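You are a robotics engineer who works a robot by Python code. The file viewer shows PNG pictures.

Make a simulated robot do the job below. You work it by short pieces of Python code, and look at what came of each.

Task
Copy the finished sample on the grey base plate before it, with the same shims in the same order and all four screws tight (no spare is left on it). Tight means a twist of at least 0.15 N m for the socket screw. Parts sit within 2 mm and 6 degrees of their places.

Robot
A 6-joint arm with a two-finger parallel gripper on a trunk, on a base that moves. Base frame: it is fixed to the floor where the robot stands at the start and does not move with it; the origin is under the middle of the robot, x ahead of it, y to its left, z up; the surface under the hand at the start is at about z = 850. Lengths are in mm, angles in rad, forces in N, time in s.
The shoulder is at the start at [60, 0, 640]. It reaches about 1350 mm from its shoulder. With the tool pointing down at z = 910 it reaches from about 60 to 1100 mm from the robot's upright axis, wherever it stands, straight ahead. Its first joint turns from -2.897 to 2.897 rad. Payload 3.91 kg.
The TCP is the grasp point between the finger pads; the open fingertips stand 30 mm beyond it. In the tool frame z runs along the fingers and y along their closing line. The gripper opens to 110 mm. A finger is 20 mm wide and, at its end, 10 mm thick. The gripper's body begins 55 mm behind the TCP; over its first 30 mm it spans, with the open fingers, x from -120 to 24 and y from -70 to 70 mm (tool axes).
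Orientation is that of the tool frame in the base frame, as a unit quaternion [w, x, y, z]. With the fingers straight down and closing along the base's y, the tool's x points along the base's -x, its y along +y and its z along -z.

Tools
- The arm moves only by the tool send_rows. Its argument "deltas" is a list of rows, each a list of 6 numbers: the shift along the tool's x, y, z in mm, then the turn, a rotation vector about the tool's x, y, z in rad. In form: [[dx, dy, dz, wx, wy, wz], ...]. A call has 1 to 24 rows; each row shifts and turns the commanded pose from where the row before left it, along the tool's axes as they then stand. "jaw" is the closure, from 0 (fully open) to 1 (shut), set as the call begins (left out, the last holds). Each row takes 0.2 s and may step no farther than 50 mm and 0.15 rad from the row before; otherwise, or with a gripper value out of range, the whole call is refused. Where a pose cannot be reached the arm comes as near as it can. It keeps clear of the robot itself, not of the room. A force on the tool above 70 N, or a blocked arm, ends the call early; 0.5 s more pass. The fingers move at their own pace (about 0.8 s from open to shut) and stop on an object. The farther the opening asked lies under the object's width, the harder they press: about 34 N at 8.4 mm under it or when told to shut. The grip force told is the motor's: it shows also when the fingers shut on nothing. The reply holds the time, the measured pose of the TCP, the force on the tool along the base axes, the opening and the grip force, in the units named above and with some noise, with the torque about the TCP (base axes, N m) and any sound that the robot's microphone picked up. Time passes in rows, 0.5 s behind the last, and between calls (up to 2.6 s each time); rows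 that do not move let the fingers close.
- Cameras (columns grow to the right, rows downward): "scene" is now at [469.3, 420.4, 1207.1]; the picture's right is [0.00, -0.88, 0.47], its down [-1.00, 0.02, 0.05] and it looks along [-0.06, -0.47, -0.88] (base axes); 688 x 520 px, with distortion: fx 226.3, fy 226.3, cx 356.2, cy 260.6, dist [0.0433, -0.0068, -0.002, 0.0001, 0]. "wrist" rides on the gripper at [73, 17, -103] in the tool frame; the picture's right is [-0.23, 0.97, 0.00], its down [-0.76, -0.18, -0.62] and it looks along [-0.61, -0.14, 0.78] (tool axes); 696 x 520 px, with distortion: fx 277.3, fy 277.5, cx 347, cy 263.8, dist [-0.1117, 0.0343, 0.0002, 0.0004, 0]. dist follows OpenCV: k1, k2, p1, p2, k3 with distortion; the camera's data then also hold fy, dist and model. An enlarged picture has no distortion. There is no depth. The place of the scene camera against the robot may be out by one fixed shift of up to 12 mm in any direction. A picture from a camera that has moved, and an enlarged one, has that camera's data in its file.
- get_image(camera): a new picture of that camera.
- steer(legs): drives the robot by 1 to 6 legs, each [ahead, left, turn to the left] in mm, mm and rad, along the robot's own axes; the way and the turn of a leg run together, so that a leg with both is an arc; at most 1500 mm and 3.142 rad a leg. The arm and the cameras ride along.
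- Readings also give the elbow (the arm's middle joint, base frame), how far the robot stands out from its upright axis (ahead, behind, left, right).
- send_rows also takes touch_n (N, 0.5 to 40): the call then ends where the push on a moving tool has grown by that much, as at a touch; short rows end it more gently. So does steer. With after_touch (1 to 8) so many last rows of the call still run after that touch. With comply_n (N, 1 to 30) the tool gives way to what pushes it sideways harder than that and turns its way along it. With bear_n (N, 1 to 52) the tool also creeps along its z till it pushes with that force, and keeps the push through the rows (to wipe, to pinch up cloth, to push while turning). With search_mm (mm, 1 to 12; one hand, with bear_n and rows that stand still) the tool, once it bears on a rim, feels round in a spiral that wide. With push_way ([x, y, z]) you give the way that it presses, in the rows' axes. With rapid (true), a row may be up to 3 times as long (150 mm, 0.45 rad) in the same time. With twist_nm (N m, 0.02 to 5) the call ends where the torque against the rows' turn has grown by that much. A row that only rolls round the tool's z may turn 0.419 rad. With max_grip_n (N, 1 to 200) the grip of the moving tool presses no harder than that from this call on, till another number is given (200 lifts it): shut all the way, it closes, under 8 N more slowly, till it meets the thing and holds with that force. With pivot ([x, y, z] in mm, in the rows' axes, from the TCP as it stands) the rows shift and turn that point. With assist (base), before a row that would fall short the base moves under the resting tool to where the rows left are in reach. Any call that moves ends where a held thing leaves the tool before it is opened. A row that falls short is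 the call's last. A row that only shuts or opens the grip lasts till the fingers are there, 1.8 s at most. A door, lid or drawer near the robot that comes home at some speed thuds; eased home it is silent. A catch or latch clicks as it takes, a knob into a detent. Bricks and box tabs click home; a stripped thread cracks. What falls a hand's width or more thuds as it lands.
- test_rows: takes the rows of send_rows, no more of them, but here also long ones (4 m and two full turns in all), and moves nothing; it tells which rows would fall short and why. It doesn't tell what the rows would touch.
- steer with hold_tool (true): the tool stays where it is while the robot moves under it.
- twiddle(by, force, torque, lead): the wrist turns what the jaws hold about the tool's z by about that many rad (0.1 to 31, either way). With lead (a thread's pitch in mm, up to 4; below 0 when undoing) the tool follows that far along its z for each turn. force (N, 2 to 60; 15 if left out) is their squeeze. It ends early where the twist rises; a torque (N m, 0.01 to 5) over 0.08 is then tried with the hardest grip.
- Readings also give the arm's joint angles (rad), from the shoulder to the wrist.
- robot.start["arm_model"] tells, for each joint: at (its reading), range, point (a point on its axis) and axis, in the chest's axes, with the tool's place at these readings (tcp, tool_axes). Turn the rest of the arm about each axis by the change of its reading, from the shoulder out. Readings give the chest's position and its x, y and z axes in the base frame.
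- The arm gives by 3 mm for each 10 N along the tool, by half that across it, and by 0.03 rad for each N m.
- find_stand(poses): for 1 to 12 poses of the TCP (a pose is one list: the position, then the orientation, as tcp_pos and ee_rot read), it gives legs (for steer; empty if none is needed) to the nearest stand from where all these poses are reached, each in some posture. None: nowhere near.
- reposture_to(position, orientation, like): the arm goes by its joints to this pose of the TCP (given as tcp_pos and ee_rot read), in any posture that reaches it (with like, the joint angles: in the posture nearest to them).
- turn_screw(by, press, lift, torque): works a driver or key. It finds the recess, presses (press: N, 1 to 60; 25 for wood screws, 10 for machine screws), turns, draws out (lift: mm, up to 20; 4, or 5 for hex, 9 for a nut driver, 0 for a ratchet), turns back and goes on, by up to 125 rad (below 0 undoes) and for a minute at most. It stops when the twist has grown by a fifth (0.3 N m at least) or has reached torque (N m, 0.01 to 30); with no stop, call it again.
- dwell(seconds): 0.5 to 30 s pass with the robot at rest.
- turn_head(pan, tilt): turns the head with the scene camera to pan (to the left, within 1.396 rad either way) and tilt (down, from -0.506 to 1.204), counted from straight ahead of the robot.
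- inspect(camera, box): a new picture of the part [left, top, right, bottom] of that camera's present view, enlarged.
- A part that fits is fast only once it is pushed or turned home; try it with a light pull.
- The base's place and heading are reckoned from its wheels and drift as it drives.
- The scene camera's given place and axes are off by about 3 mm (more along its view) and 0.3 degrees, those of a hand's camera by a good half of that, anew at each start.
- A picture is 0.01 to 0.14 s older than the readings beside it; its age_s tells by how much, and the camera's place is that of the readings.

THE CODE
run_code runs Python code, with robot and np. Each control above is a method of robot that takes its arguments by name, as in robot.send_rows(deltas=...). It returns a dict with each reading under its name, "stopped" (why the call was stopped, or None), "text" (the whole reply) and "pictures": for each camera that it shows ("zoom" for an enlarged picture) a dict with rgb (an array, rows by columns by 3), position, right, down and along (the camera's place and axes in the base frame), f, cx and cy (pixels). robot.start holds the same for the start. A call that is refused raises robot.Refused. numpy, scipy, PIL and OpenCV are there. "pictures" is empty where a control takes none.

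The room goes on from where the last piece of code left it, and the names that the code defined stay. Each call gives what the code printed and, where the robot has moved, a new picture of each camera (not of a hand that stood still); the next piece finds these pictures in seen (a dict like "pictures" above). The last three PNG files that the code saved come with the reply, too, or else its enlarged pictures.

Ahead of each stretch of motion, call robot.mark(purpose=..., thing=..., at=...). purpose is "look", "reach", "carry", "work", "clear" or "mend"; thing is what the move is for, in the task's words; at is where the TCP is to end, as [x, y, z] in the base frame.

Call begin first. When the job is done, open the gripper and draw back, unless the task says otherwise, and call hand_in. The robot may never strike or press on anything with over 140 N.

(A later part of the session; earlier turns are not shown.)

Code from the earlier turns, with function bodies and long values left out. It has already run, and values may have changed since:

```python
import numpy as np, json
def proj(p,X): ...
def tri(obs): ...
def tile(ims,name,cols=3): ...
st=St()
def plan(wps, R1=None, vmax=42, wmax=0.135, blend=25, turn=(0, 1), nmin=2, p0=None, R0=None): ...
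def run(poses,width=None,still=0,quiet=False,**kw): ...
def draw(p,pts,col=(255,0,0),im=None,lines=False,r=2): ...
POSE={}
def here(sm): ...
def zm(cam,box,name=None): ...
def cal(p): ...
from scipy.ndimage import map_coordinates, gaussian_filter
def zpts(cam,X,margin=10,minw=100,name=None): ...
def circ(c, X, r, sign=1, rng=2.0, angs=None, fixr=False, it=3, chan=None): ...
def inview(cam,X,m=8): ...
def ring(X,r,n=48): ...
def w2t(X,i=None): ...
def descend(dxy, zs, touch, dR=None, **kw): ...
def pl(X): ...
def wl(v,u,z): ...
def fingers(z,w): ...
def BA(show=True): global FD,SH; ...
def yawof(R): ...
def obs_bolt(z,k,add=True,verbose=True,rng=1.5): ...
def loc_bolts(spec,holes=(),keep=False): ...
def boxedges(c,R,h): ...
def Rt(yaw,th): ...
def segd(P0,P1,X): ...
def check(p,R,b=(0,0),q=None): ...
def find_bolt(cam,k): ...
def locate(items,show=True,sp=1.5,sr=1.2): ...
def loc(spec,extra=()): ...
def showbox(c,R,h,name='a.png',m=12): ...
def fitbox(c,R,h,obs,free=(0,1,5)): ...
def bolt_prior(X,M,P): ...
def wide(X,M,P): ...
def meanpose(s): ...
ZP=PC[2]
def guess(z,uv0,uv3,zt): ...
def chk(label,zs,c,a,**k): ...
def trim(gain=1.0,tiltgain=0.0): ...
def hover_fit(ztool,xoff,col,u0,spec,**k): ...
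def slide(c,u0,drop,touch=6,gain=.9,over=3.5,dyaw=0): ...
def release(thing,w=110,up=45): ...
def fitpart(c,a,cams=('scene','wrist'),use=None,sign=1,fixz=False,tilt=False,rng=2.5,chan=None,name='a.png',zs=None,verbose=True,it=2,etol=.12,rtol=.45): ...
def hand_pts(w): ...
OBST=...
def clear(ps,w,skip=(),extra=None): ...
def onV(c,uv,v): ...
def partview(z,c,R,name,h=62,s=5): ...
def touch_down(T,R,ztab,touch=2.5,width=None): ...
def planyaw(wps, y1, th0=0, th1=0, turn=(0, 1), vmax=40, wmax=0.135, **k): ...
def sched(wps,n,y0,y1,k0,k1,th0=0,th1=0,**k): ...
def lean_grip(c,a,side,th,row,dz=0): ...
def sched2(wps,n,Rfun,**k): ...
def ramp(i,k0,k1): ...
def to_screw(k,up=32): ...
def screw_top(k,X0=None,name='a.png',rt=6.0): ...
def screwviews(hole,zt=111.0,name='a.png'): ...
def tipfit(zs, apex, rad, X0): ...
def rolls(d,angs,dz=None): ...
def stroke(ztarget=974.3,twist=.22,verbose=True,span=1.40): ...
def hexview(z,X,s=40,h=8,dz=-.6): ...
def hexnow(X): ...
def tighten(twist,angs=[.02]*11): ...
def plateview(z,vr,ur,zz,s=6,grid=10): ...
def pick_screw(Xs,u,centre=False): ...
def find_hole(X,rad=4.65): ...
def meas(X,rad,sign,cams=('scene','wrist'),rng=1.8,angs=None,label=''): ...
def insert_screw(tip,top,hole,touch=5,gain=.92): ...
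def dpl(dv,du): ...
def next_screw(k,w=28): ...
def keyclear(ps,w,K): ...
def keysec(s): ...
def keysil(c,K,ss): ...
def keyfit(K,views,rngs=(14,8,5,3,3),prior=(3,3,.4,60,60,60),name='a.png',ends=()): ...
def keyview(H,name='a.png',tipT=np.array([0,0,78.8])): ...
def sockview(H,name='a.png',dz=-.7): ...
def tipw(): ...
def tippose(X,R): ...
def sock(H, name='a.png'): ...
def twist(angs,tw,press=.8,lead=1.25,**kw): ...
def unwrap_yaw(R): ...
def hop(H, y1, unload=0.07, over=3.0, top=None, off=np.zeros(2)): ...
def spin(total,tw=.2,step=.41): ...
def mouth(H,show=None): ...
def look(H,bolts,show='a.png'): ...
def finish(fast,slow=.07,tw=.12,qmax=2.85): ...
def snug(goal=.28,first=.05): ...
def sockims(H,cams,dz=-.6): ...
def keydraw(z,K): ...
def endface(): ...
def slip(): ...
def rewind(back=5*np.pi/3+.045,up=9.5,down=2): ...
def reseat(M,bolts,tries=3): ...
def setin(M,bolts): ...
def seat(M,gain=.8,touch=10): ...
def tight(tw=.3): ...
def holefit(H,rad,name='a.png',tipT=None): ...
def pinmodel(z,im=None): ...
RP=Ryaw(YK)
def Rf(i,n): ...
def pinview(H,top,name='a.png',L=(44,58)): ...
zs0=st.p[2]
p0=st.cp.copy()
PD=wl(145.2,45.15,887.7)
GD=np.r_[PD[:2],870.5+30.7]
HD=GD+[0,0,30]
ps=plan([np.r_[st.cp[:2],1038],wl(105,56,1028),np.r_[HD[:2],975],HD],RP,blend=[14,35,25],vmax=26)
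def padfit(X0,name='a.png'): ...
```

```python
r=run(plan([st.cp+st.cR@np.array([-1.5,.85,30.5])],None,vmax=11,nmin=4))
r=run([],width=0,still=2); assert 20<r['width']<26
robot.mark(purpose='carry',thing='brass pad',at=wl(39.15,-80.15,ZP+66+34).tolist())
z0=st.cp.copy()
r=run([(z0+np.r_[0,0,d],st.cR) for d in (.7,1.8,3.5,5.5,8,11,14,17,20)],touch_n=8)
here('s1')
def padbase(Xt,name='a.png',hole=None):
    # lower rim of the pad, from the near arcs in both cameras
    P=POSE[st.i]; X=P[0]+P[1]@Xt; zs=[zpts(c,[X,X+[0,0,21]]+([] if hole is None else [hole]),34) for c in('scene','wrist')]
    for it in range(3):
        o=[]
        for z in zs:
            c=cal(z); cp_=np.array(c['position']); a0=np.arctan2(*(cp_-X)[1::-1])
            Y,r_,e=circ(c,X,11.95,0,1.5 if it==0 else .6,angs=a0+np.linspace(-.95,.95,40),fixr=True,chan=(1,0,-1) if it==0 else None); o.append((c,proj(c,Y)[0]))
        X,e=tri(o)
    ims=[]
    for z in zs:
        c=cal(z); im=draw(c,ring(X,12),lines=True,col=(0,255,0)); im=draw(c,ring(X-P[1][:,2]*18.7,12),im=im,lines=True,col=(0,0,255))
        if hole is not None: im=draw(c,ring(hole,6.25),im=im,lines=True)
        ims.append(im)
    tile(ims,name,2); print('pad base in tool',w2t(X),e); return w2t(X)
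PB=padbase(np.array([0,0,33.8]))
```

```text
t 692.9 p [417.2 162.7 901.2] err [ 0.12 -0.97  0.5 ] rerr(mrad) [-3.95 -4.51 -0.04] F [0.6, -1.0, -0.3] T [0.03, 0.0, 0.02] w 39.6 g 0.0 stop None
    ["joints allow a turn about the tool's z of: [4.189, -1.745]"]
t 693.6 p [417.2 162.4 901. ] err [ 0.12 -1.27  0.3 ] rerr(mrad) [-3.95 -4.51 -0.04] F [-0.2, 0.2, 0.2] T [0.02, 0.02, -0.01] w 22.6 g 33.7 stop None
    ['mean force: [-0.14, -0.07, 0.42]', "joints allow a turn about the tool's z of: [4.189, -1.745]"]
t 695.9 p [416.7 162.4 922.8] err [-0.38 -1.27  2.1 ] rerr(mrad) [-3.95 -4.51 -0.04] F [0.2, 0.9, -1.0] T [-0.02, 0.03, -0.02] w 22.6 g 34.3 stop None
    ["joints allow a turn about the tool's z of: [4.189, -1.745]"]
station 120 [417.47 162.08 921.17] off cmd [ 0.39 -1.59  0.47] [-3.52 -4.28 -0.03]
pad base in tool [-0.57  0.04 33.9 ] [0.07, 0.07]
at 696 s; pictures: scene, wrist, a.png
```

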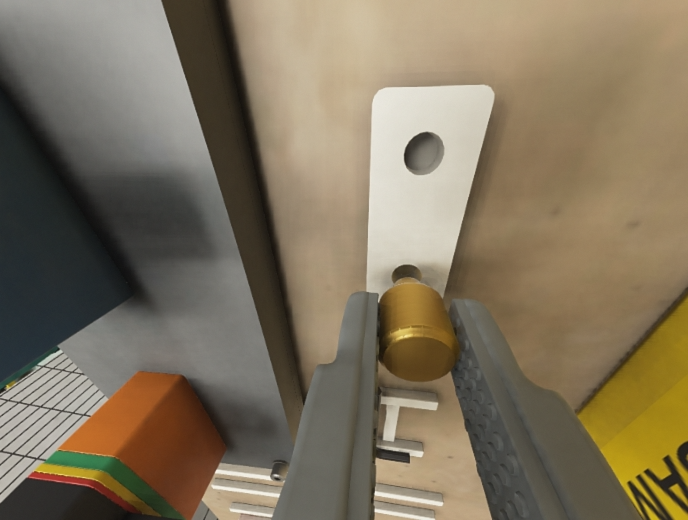

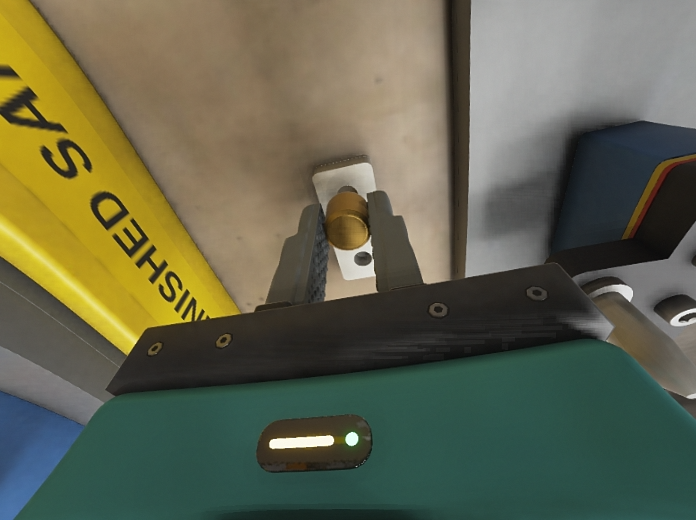

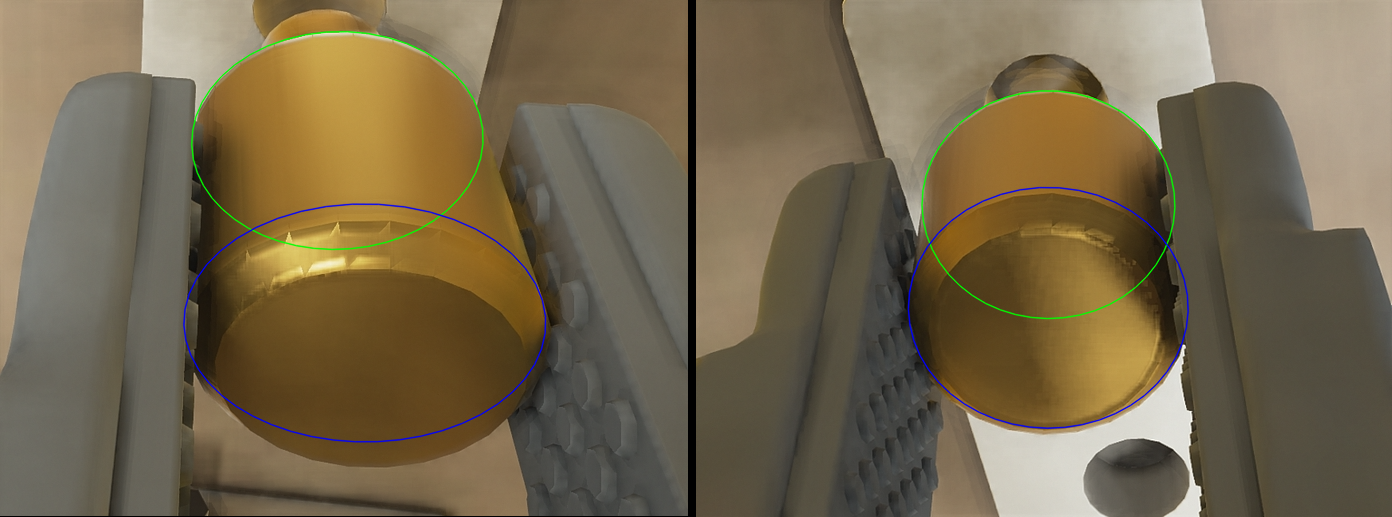

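```python
DH=wl(39.15,-80.15,ZP+66.0); T=DH+[0,0,55.5]-RP@np.r_[PB[:2],0]-np.array([.7,-1.5,0])
ps=plan([np.r_[st.cp[:2]+dpl(-6,-10),1006],np.r_[T[:2],1009],T],RP,blend=[45,10],vmax=24)
ex=np.array([[0,0,48],[12,0,34],[-12,0,34],[0,12,34],[0,-12,34]])
cl=[clear([(p,R)],23,extra=ex) for p,R in ps]; print([(pl(p).round(),c) for (p,_),c in zip(ps,cl)])
assert min(c.get('mypin',99) for c in cl)>20
r=run(ps); here('s1'); loc([('wrist','br'),('wrist','fr'),('scene','bl'),('scene','fl')])
PB=padbase(PB,hole=DH); P=POSE[st.i]; Xs=P[0]+P[1]@(PB+[0,0,14]); print('shank end - hole',pl(Xs)-pl(DH))
```

```text
[(array([144.,  46.,  52.]), {'myL': 39, 'pins': 0, 'table': 30, 'mypin': 37}), (array([143.,  44.,  68.]), {'myL': 45, 'pins': 8, 'table': 46, 'mypin': 38}), (array([141.,  41.,  92.]), {'myL': 56, 'pins': 31, 'mypin': 50}), (array([136.,  34., 113.]), {'myL': 57, 'pins': 53, 'mypin': 53}), (array([124.,  20., 127.]), {'myL': 49, 'mypin': 55}), (array([109.,   3., 131.]), {'myR': 44, 'myL': 42, 'mypin': 54}), (array([ 94., -15., 132.]), {'myR': 27, 'myL': 44, 'mypin': 56}), (array([ 79., -33., 132.]), {'myR': 21, 'myL': 57}), (array([ 63., -51., 133.]), {'myR': 8}), (array([ 48., -68., 133.]), {'myR': 5}), (array([ 39., -79., 129.]), {'myR': 0}), (array([ 39., -79., 122.]), {'myR': 0})]
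t 698.7 p [330.   23.6 997.7] err [ 1.14 -1.49  0.69] rerr(mrad) [-3.95 -4.51 -0.04] F [0.7, 0.7, -0.8] T [-0.01, 0.0, 0.0] w 22.6 g 33.8 stop None
    ["joints allow a turn about the tool's z of: [4.363, -1.571]"]
station 121 [329.46  24.11 998.17] off cmd [ 0.6  -0.98  1.16] [-3.62 -3.97  0.19]
   wrist br [0.49 0.55] 2.97 0.02 
   wrist fr [0.68 0.45] 2.97 0.02 
located [328.98  23.59 998.5 ] vs readings [-0.48 -0.51  0.34 -0.11  0.07 -1.19] off cmd [ 0.12 -1.5   1.49] [-3.73 -3.89 -1.  ] n 2 rms 0.1
pad base in tool [-0.54  0.   33.97] [0.04, 0.04]
shank end - hole [-0.38 -0.16  9.03]
at 699 s; pictures: scene, wrist, a.png
```

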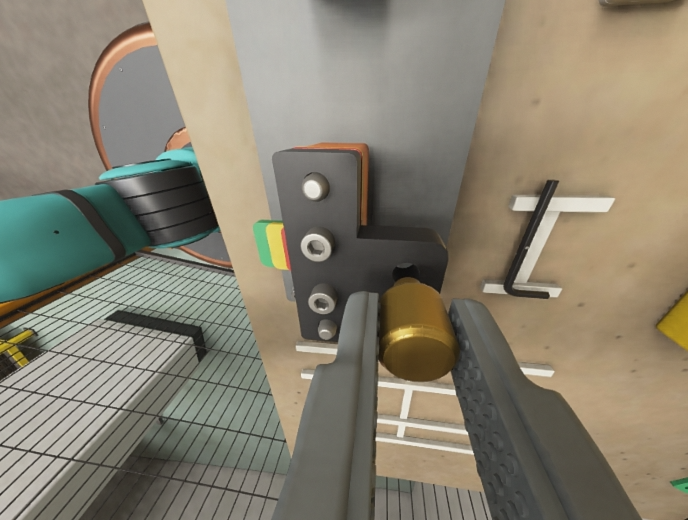

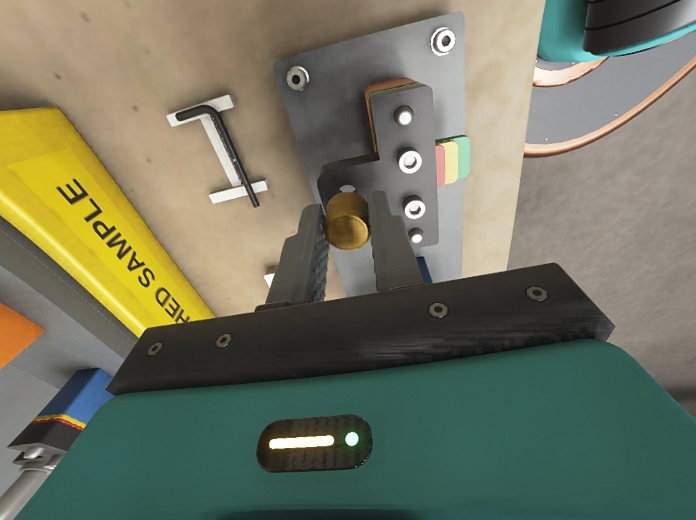

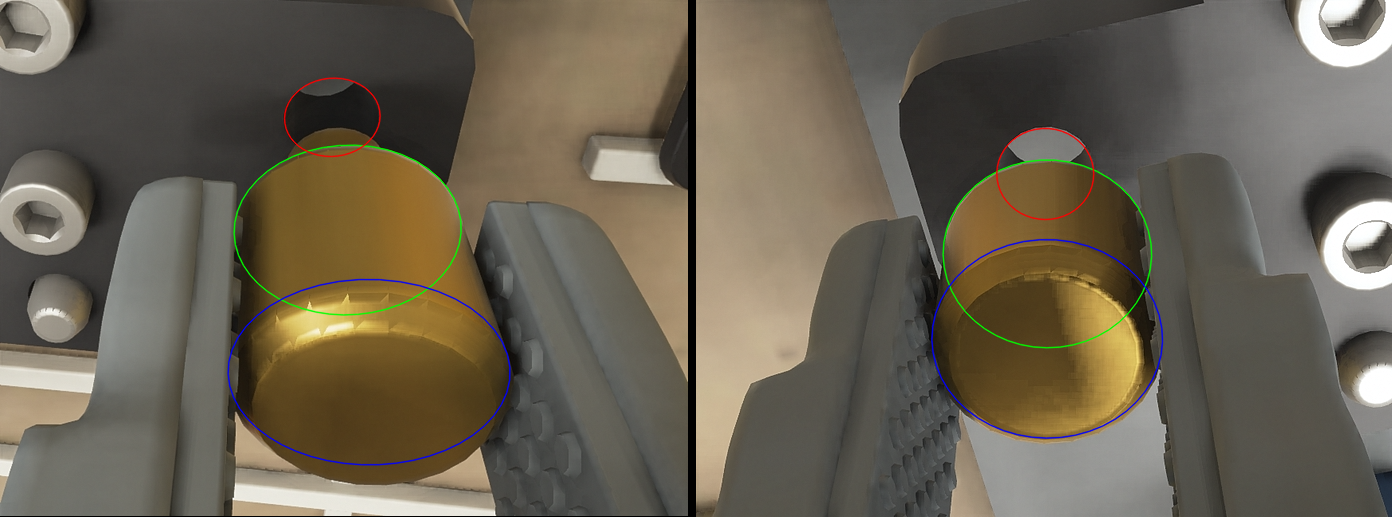

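```python
zr=st.p[2]
r=descend(dpl(.3,.15),[1.5,4,6.5,8.5,10,11.5,13.5,16,18.5,20.5,22,23.5,25,26.5,28],10)
here('s1'); loc([('wrist','br'),('wrist','fr')]); print('went',zr-st.p[2])
PB2=padbase(PB,hole=DH); P=POSE[st.i]; print('pad base - hole',pl(P[0]+P[1]@PB2)-pl(DH))
```

```text
t 702.3 p [328.9  24.7 975.5] err [-0.24 -0.58  6.49] rerr(mrad) [-3.95 -4.51 -0.04] F [0.7, 0.7, 0.2] T [0.01, 0.0, -0.01] w 22.6 g 33.9 stop stopped in row 15: the force on the tool changed by as much as was asked; the commanded pose now lies on the row's line, as far along as the tool got
    ["joints allow a turn about the tool's z of: [4.363, -1.571]", "stopped in row 15: the force on the tool changed by as much as was asked; the commanded pose now lies on the row's line, as far along as the tool got"]
station 122 [329.2   24.06 975.27] off cmd [ 0.06 -1.22 -0.23] [-3.12 -4.11  0.13]
   wrist br [-0.38  0.7 ] 2.97 0.02 
   wrist fr [-0.32  0.6 ] 2.97 0.02 
located [329.62  23.4  975.34] vs readings [ 0.42 -0.67  0.07 -0.05 -0.01 -1.02] off cmd [ 0.48 -1.89 -0.16] [-3.18 -4.12 -0.89] n 2 rms 0.06
went 22.200000000000045
pad base in tool [-0.37  0.06 33.54] [0.08, 0.08]
pad base - hole [ 0.14 -0.53  0.29]
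at 702 s; pictures: scene, wrist, a.png
```

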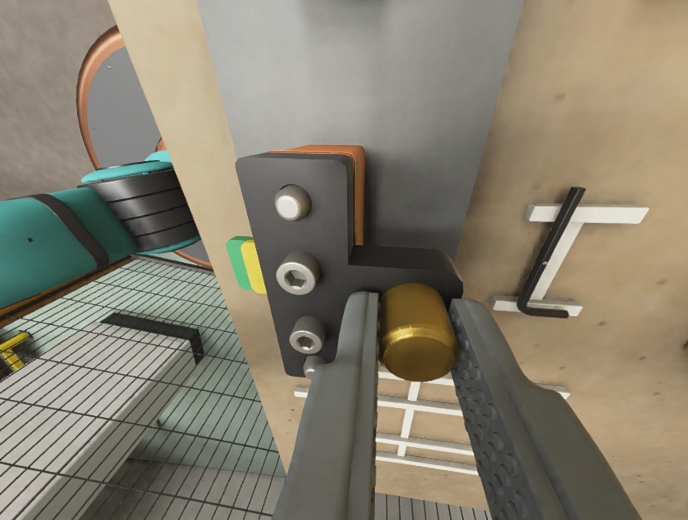

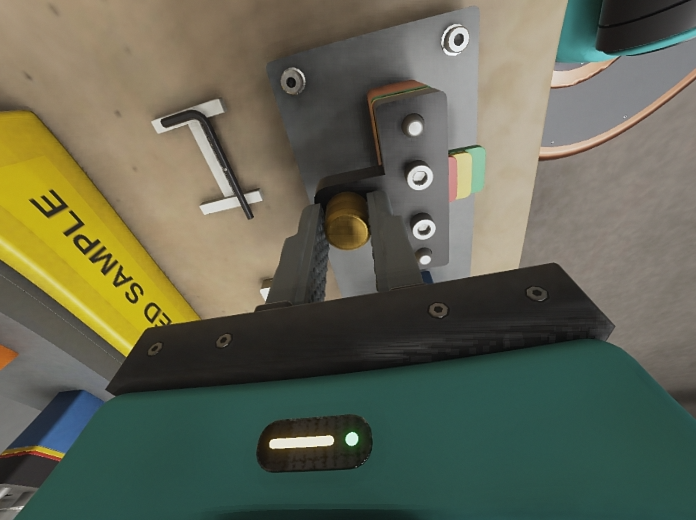

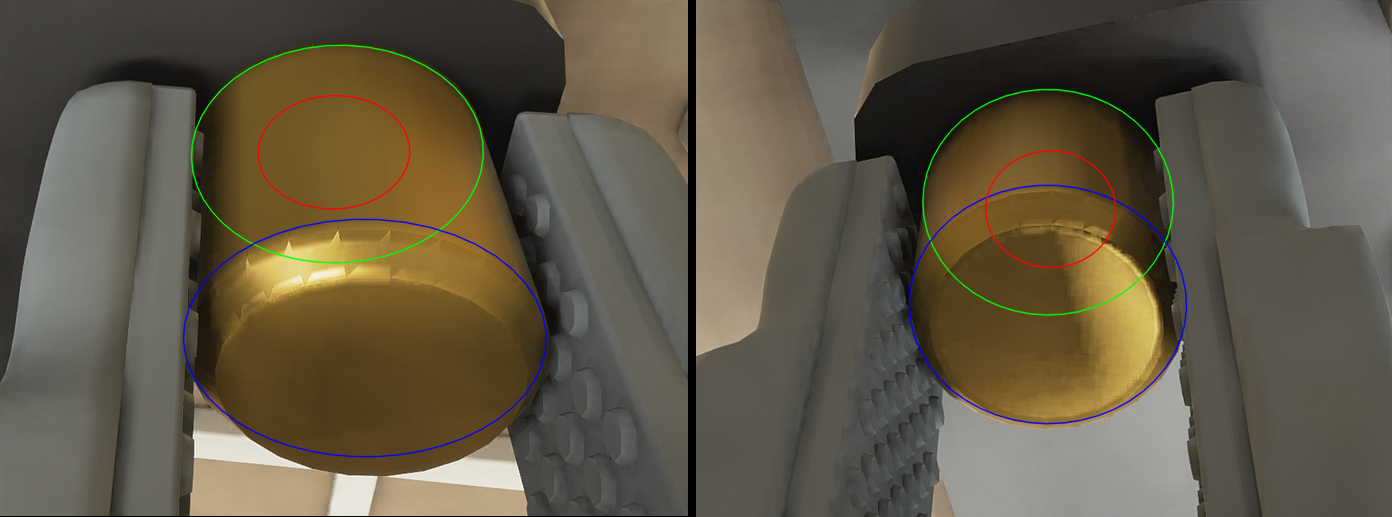

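```python
END=wl(70,-20,1130)
robot.mark(purpose='clear',thing='brass pad',at=END.tolist())
r=run([],width=34,still=1,quiet=True)
ps=plan([st.cp+[0,0,70],END],RP,blend=40,vmax=30)
r=run(ps[:2],quiet=True); r=run(ps[2:],width=110,still=1)
here('s1'); loc([('wrist','br'),('wrist','fr'),('scene','bl'),('scene','fl'),('wrist','bl'),('scene','br')])
```

```text
t 705.2 p [ 352.9   87.5 1131.2] err [ 0.77 -0.34  1.2 ] rerr(mrad) [-2.64 -3.01 -0.04] F [0.6, -0.4, 0.7] T [0.01, 0.0, -0.02] w 109.9 g 0.0 stop None
    ["joints allow a turn about the tool's z of: [4.189, -1.571]"]
station 123 [ 353.09   87.36 1130.86] off cmd [ 0.96 -0.48  0.86] [-3.41 -3.26  0.6 ]
   wrist bl [-0.62  1.62] 2.91 0.02 
   scene br [-0.24  1.44] 2.89 0.06 
located [ 353.48   85.93 1130.7 ] vs readings [ 0.39 -1.43 -0.16 -0.3  -0.07 -1.14] off cmd [ 1.35 -1.91  0.7 ] [-3.71 -3.33 -0.54] n 2 rms 0.07
at 705 s; pictures: scene, wrist, 1288_zoom.png, 1289_zoom.png
```

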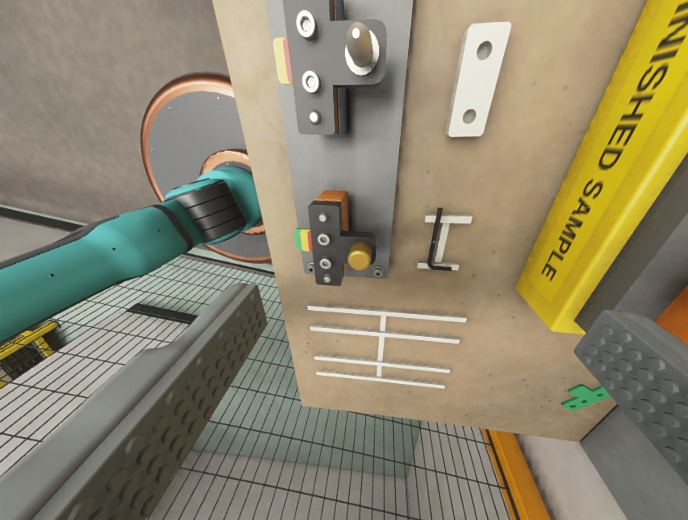

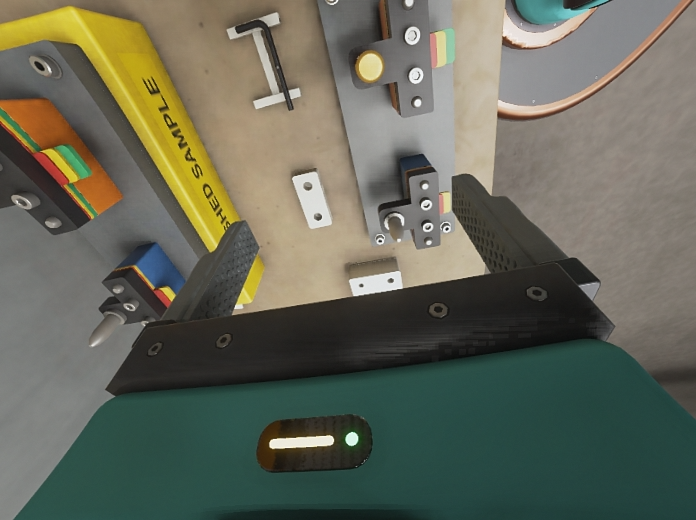

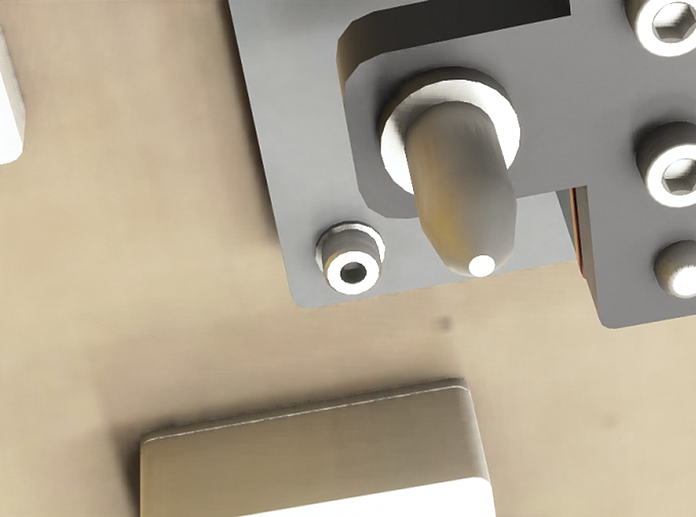

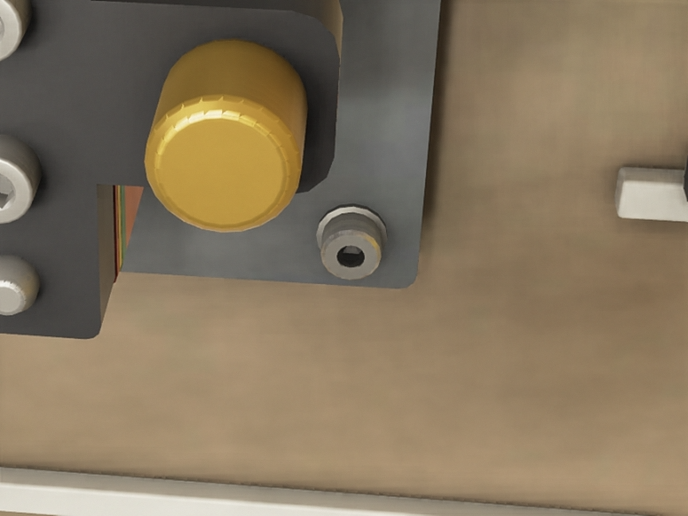

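```python
zz=[zm('wrist',[0,90,150,245]),zm('wrist',[75,235,215,355]),zm('wrist',[340,0,480,125]),zm('wrist',[360,145,480,255]),zm('scene',[255,0,405,140]),zm('scene',[280,185,400,290])]
tile([z['rgb'] for z in zz[:4]],'a.png',2); tile([z['rgb'] for z in zz[4:]],'b.png',2)
for u in (95,65,-65,-95):
    X,e=mouth(wl(0,u,ZP+73.9)); print('screw',u,pl(X),e)
for nm,X0,r_ in (('pin tip',wl(38.4,81,ZP+109.9),2.0),('pad top',wl(39.2,-80.3,ZP+86.5),12.0)):
    o=[]
    for c in('scene','wrist'):
        z=zpts(c,[X0],25); Y,rr,e=circ(cal(z),X0,r_,-1,1.2); o.append((cal(z),proj(cal(z),Y)[0]))
    X,e=tri(o); print(nm,pl(X),e)
for u in (118,42,-42,-118):
    X0=wl(0,u,947.8); o=[]
    for c in('scene','wrist'):
        if inview(c,X0):
            z=zpts(c,[X0],25); Y,rr,e=circ(cal(z),X0,2.9,-1,1.5); o.append((cal(z),proj(cal(z),Y)[0])); print('  dowel',u,c,pl(Y)[:2],round(rr,2),round(e,2))
```

```text
screw 95 [ 0.22 94.44 74.55] [0.03, 0.03]
screw 65 [ 0.15 64.52 74.44] [0.01, 0.01]
screw -65 [  0.05 -65.2   74.04] [0.11, 0.11]
screw -95 [  0.06 -95.16  73.94] [0.07, 0.07]
pin tip [ 38.55  80.28 110.36] [0.03, 0.03]
pad top [ 39.3  -80.88  85.72] [0.05, 0.05]
  dowel 118 wrist [ -0.48 118.33] 3.25 0.1
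  dowel 42 scene [-0.26 43.02] 3.2 0.09
  dowel 42 wrist [-0.39 42.64] 3.22 0.07
  dowel -42 scene [  0.61 -42.19] 3.54 0.05
  dowel -42 wrist [  0.18 -42.29] 3.17 0.09
  dowel -118 scene [   0.33 -117.76] 3.59 0.04
at 705 s; pictures: a.png, b.png
```

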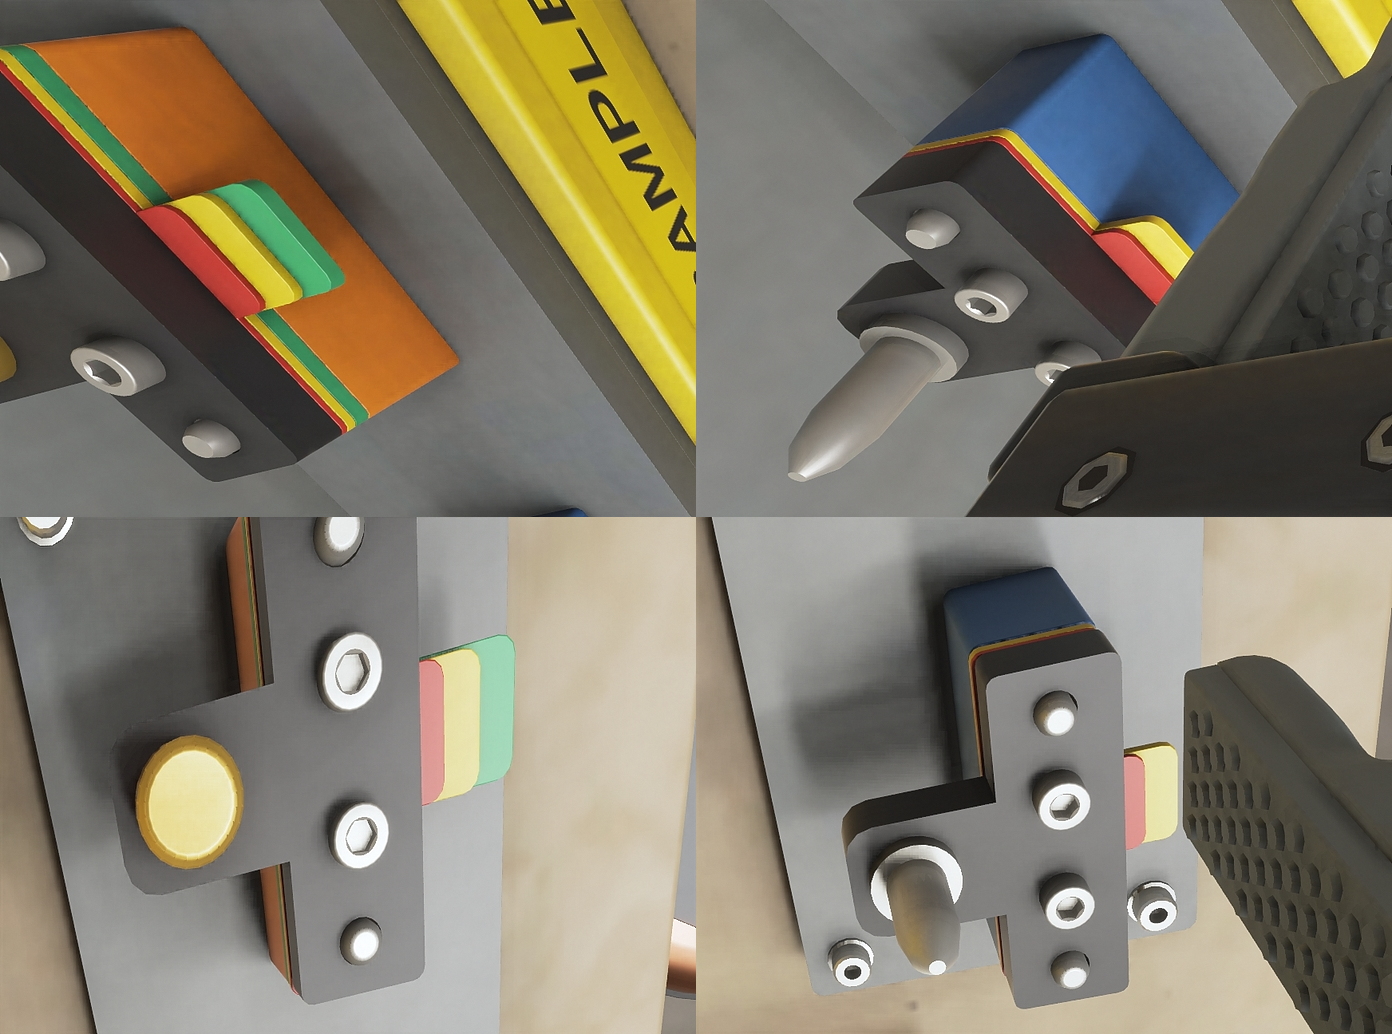

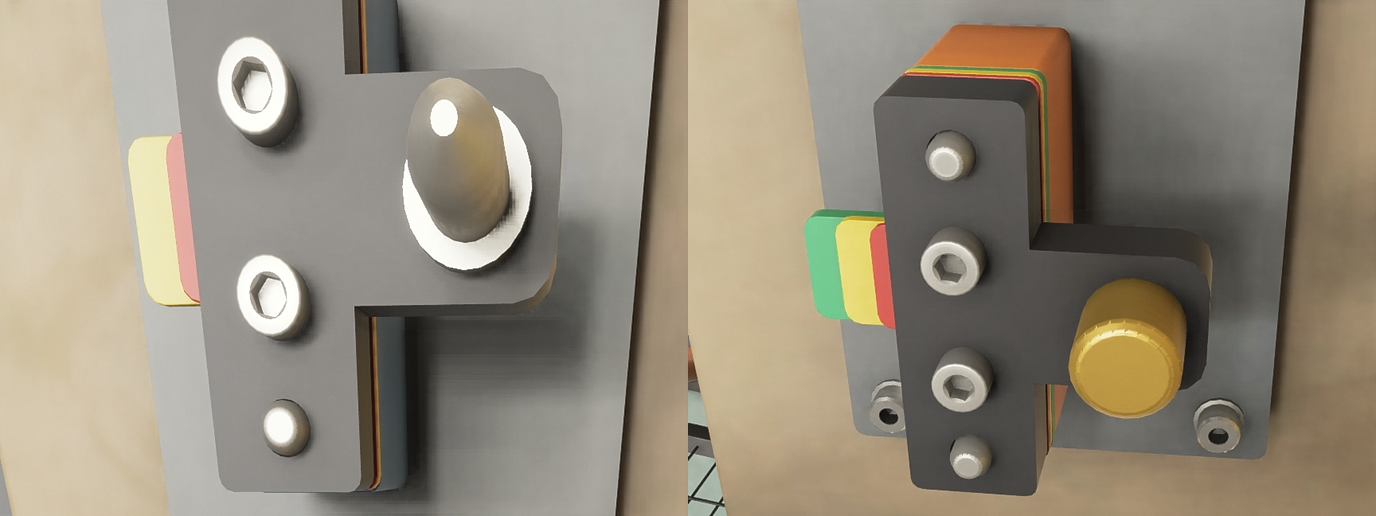

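Request:
hand_in()

```text
Handed in.
```

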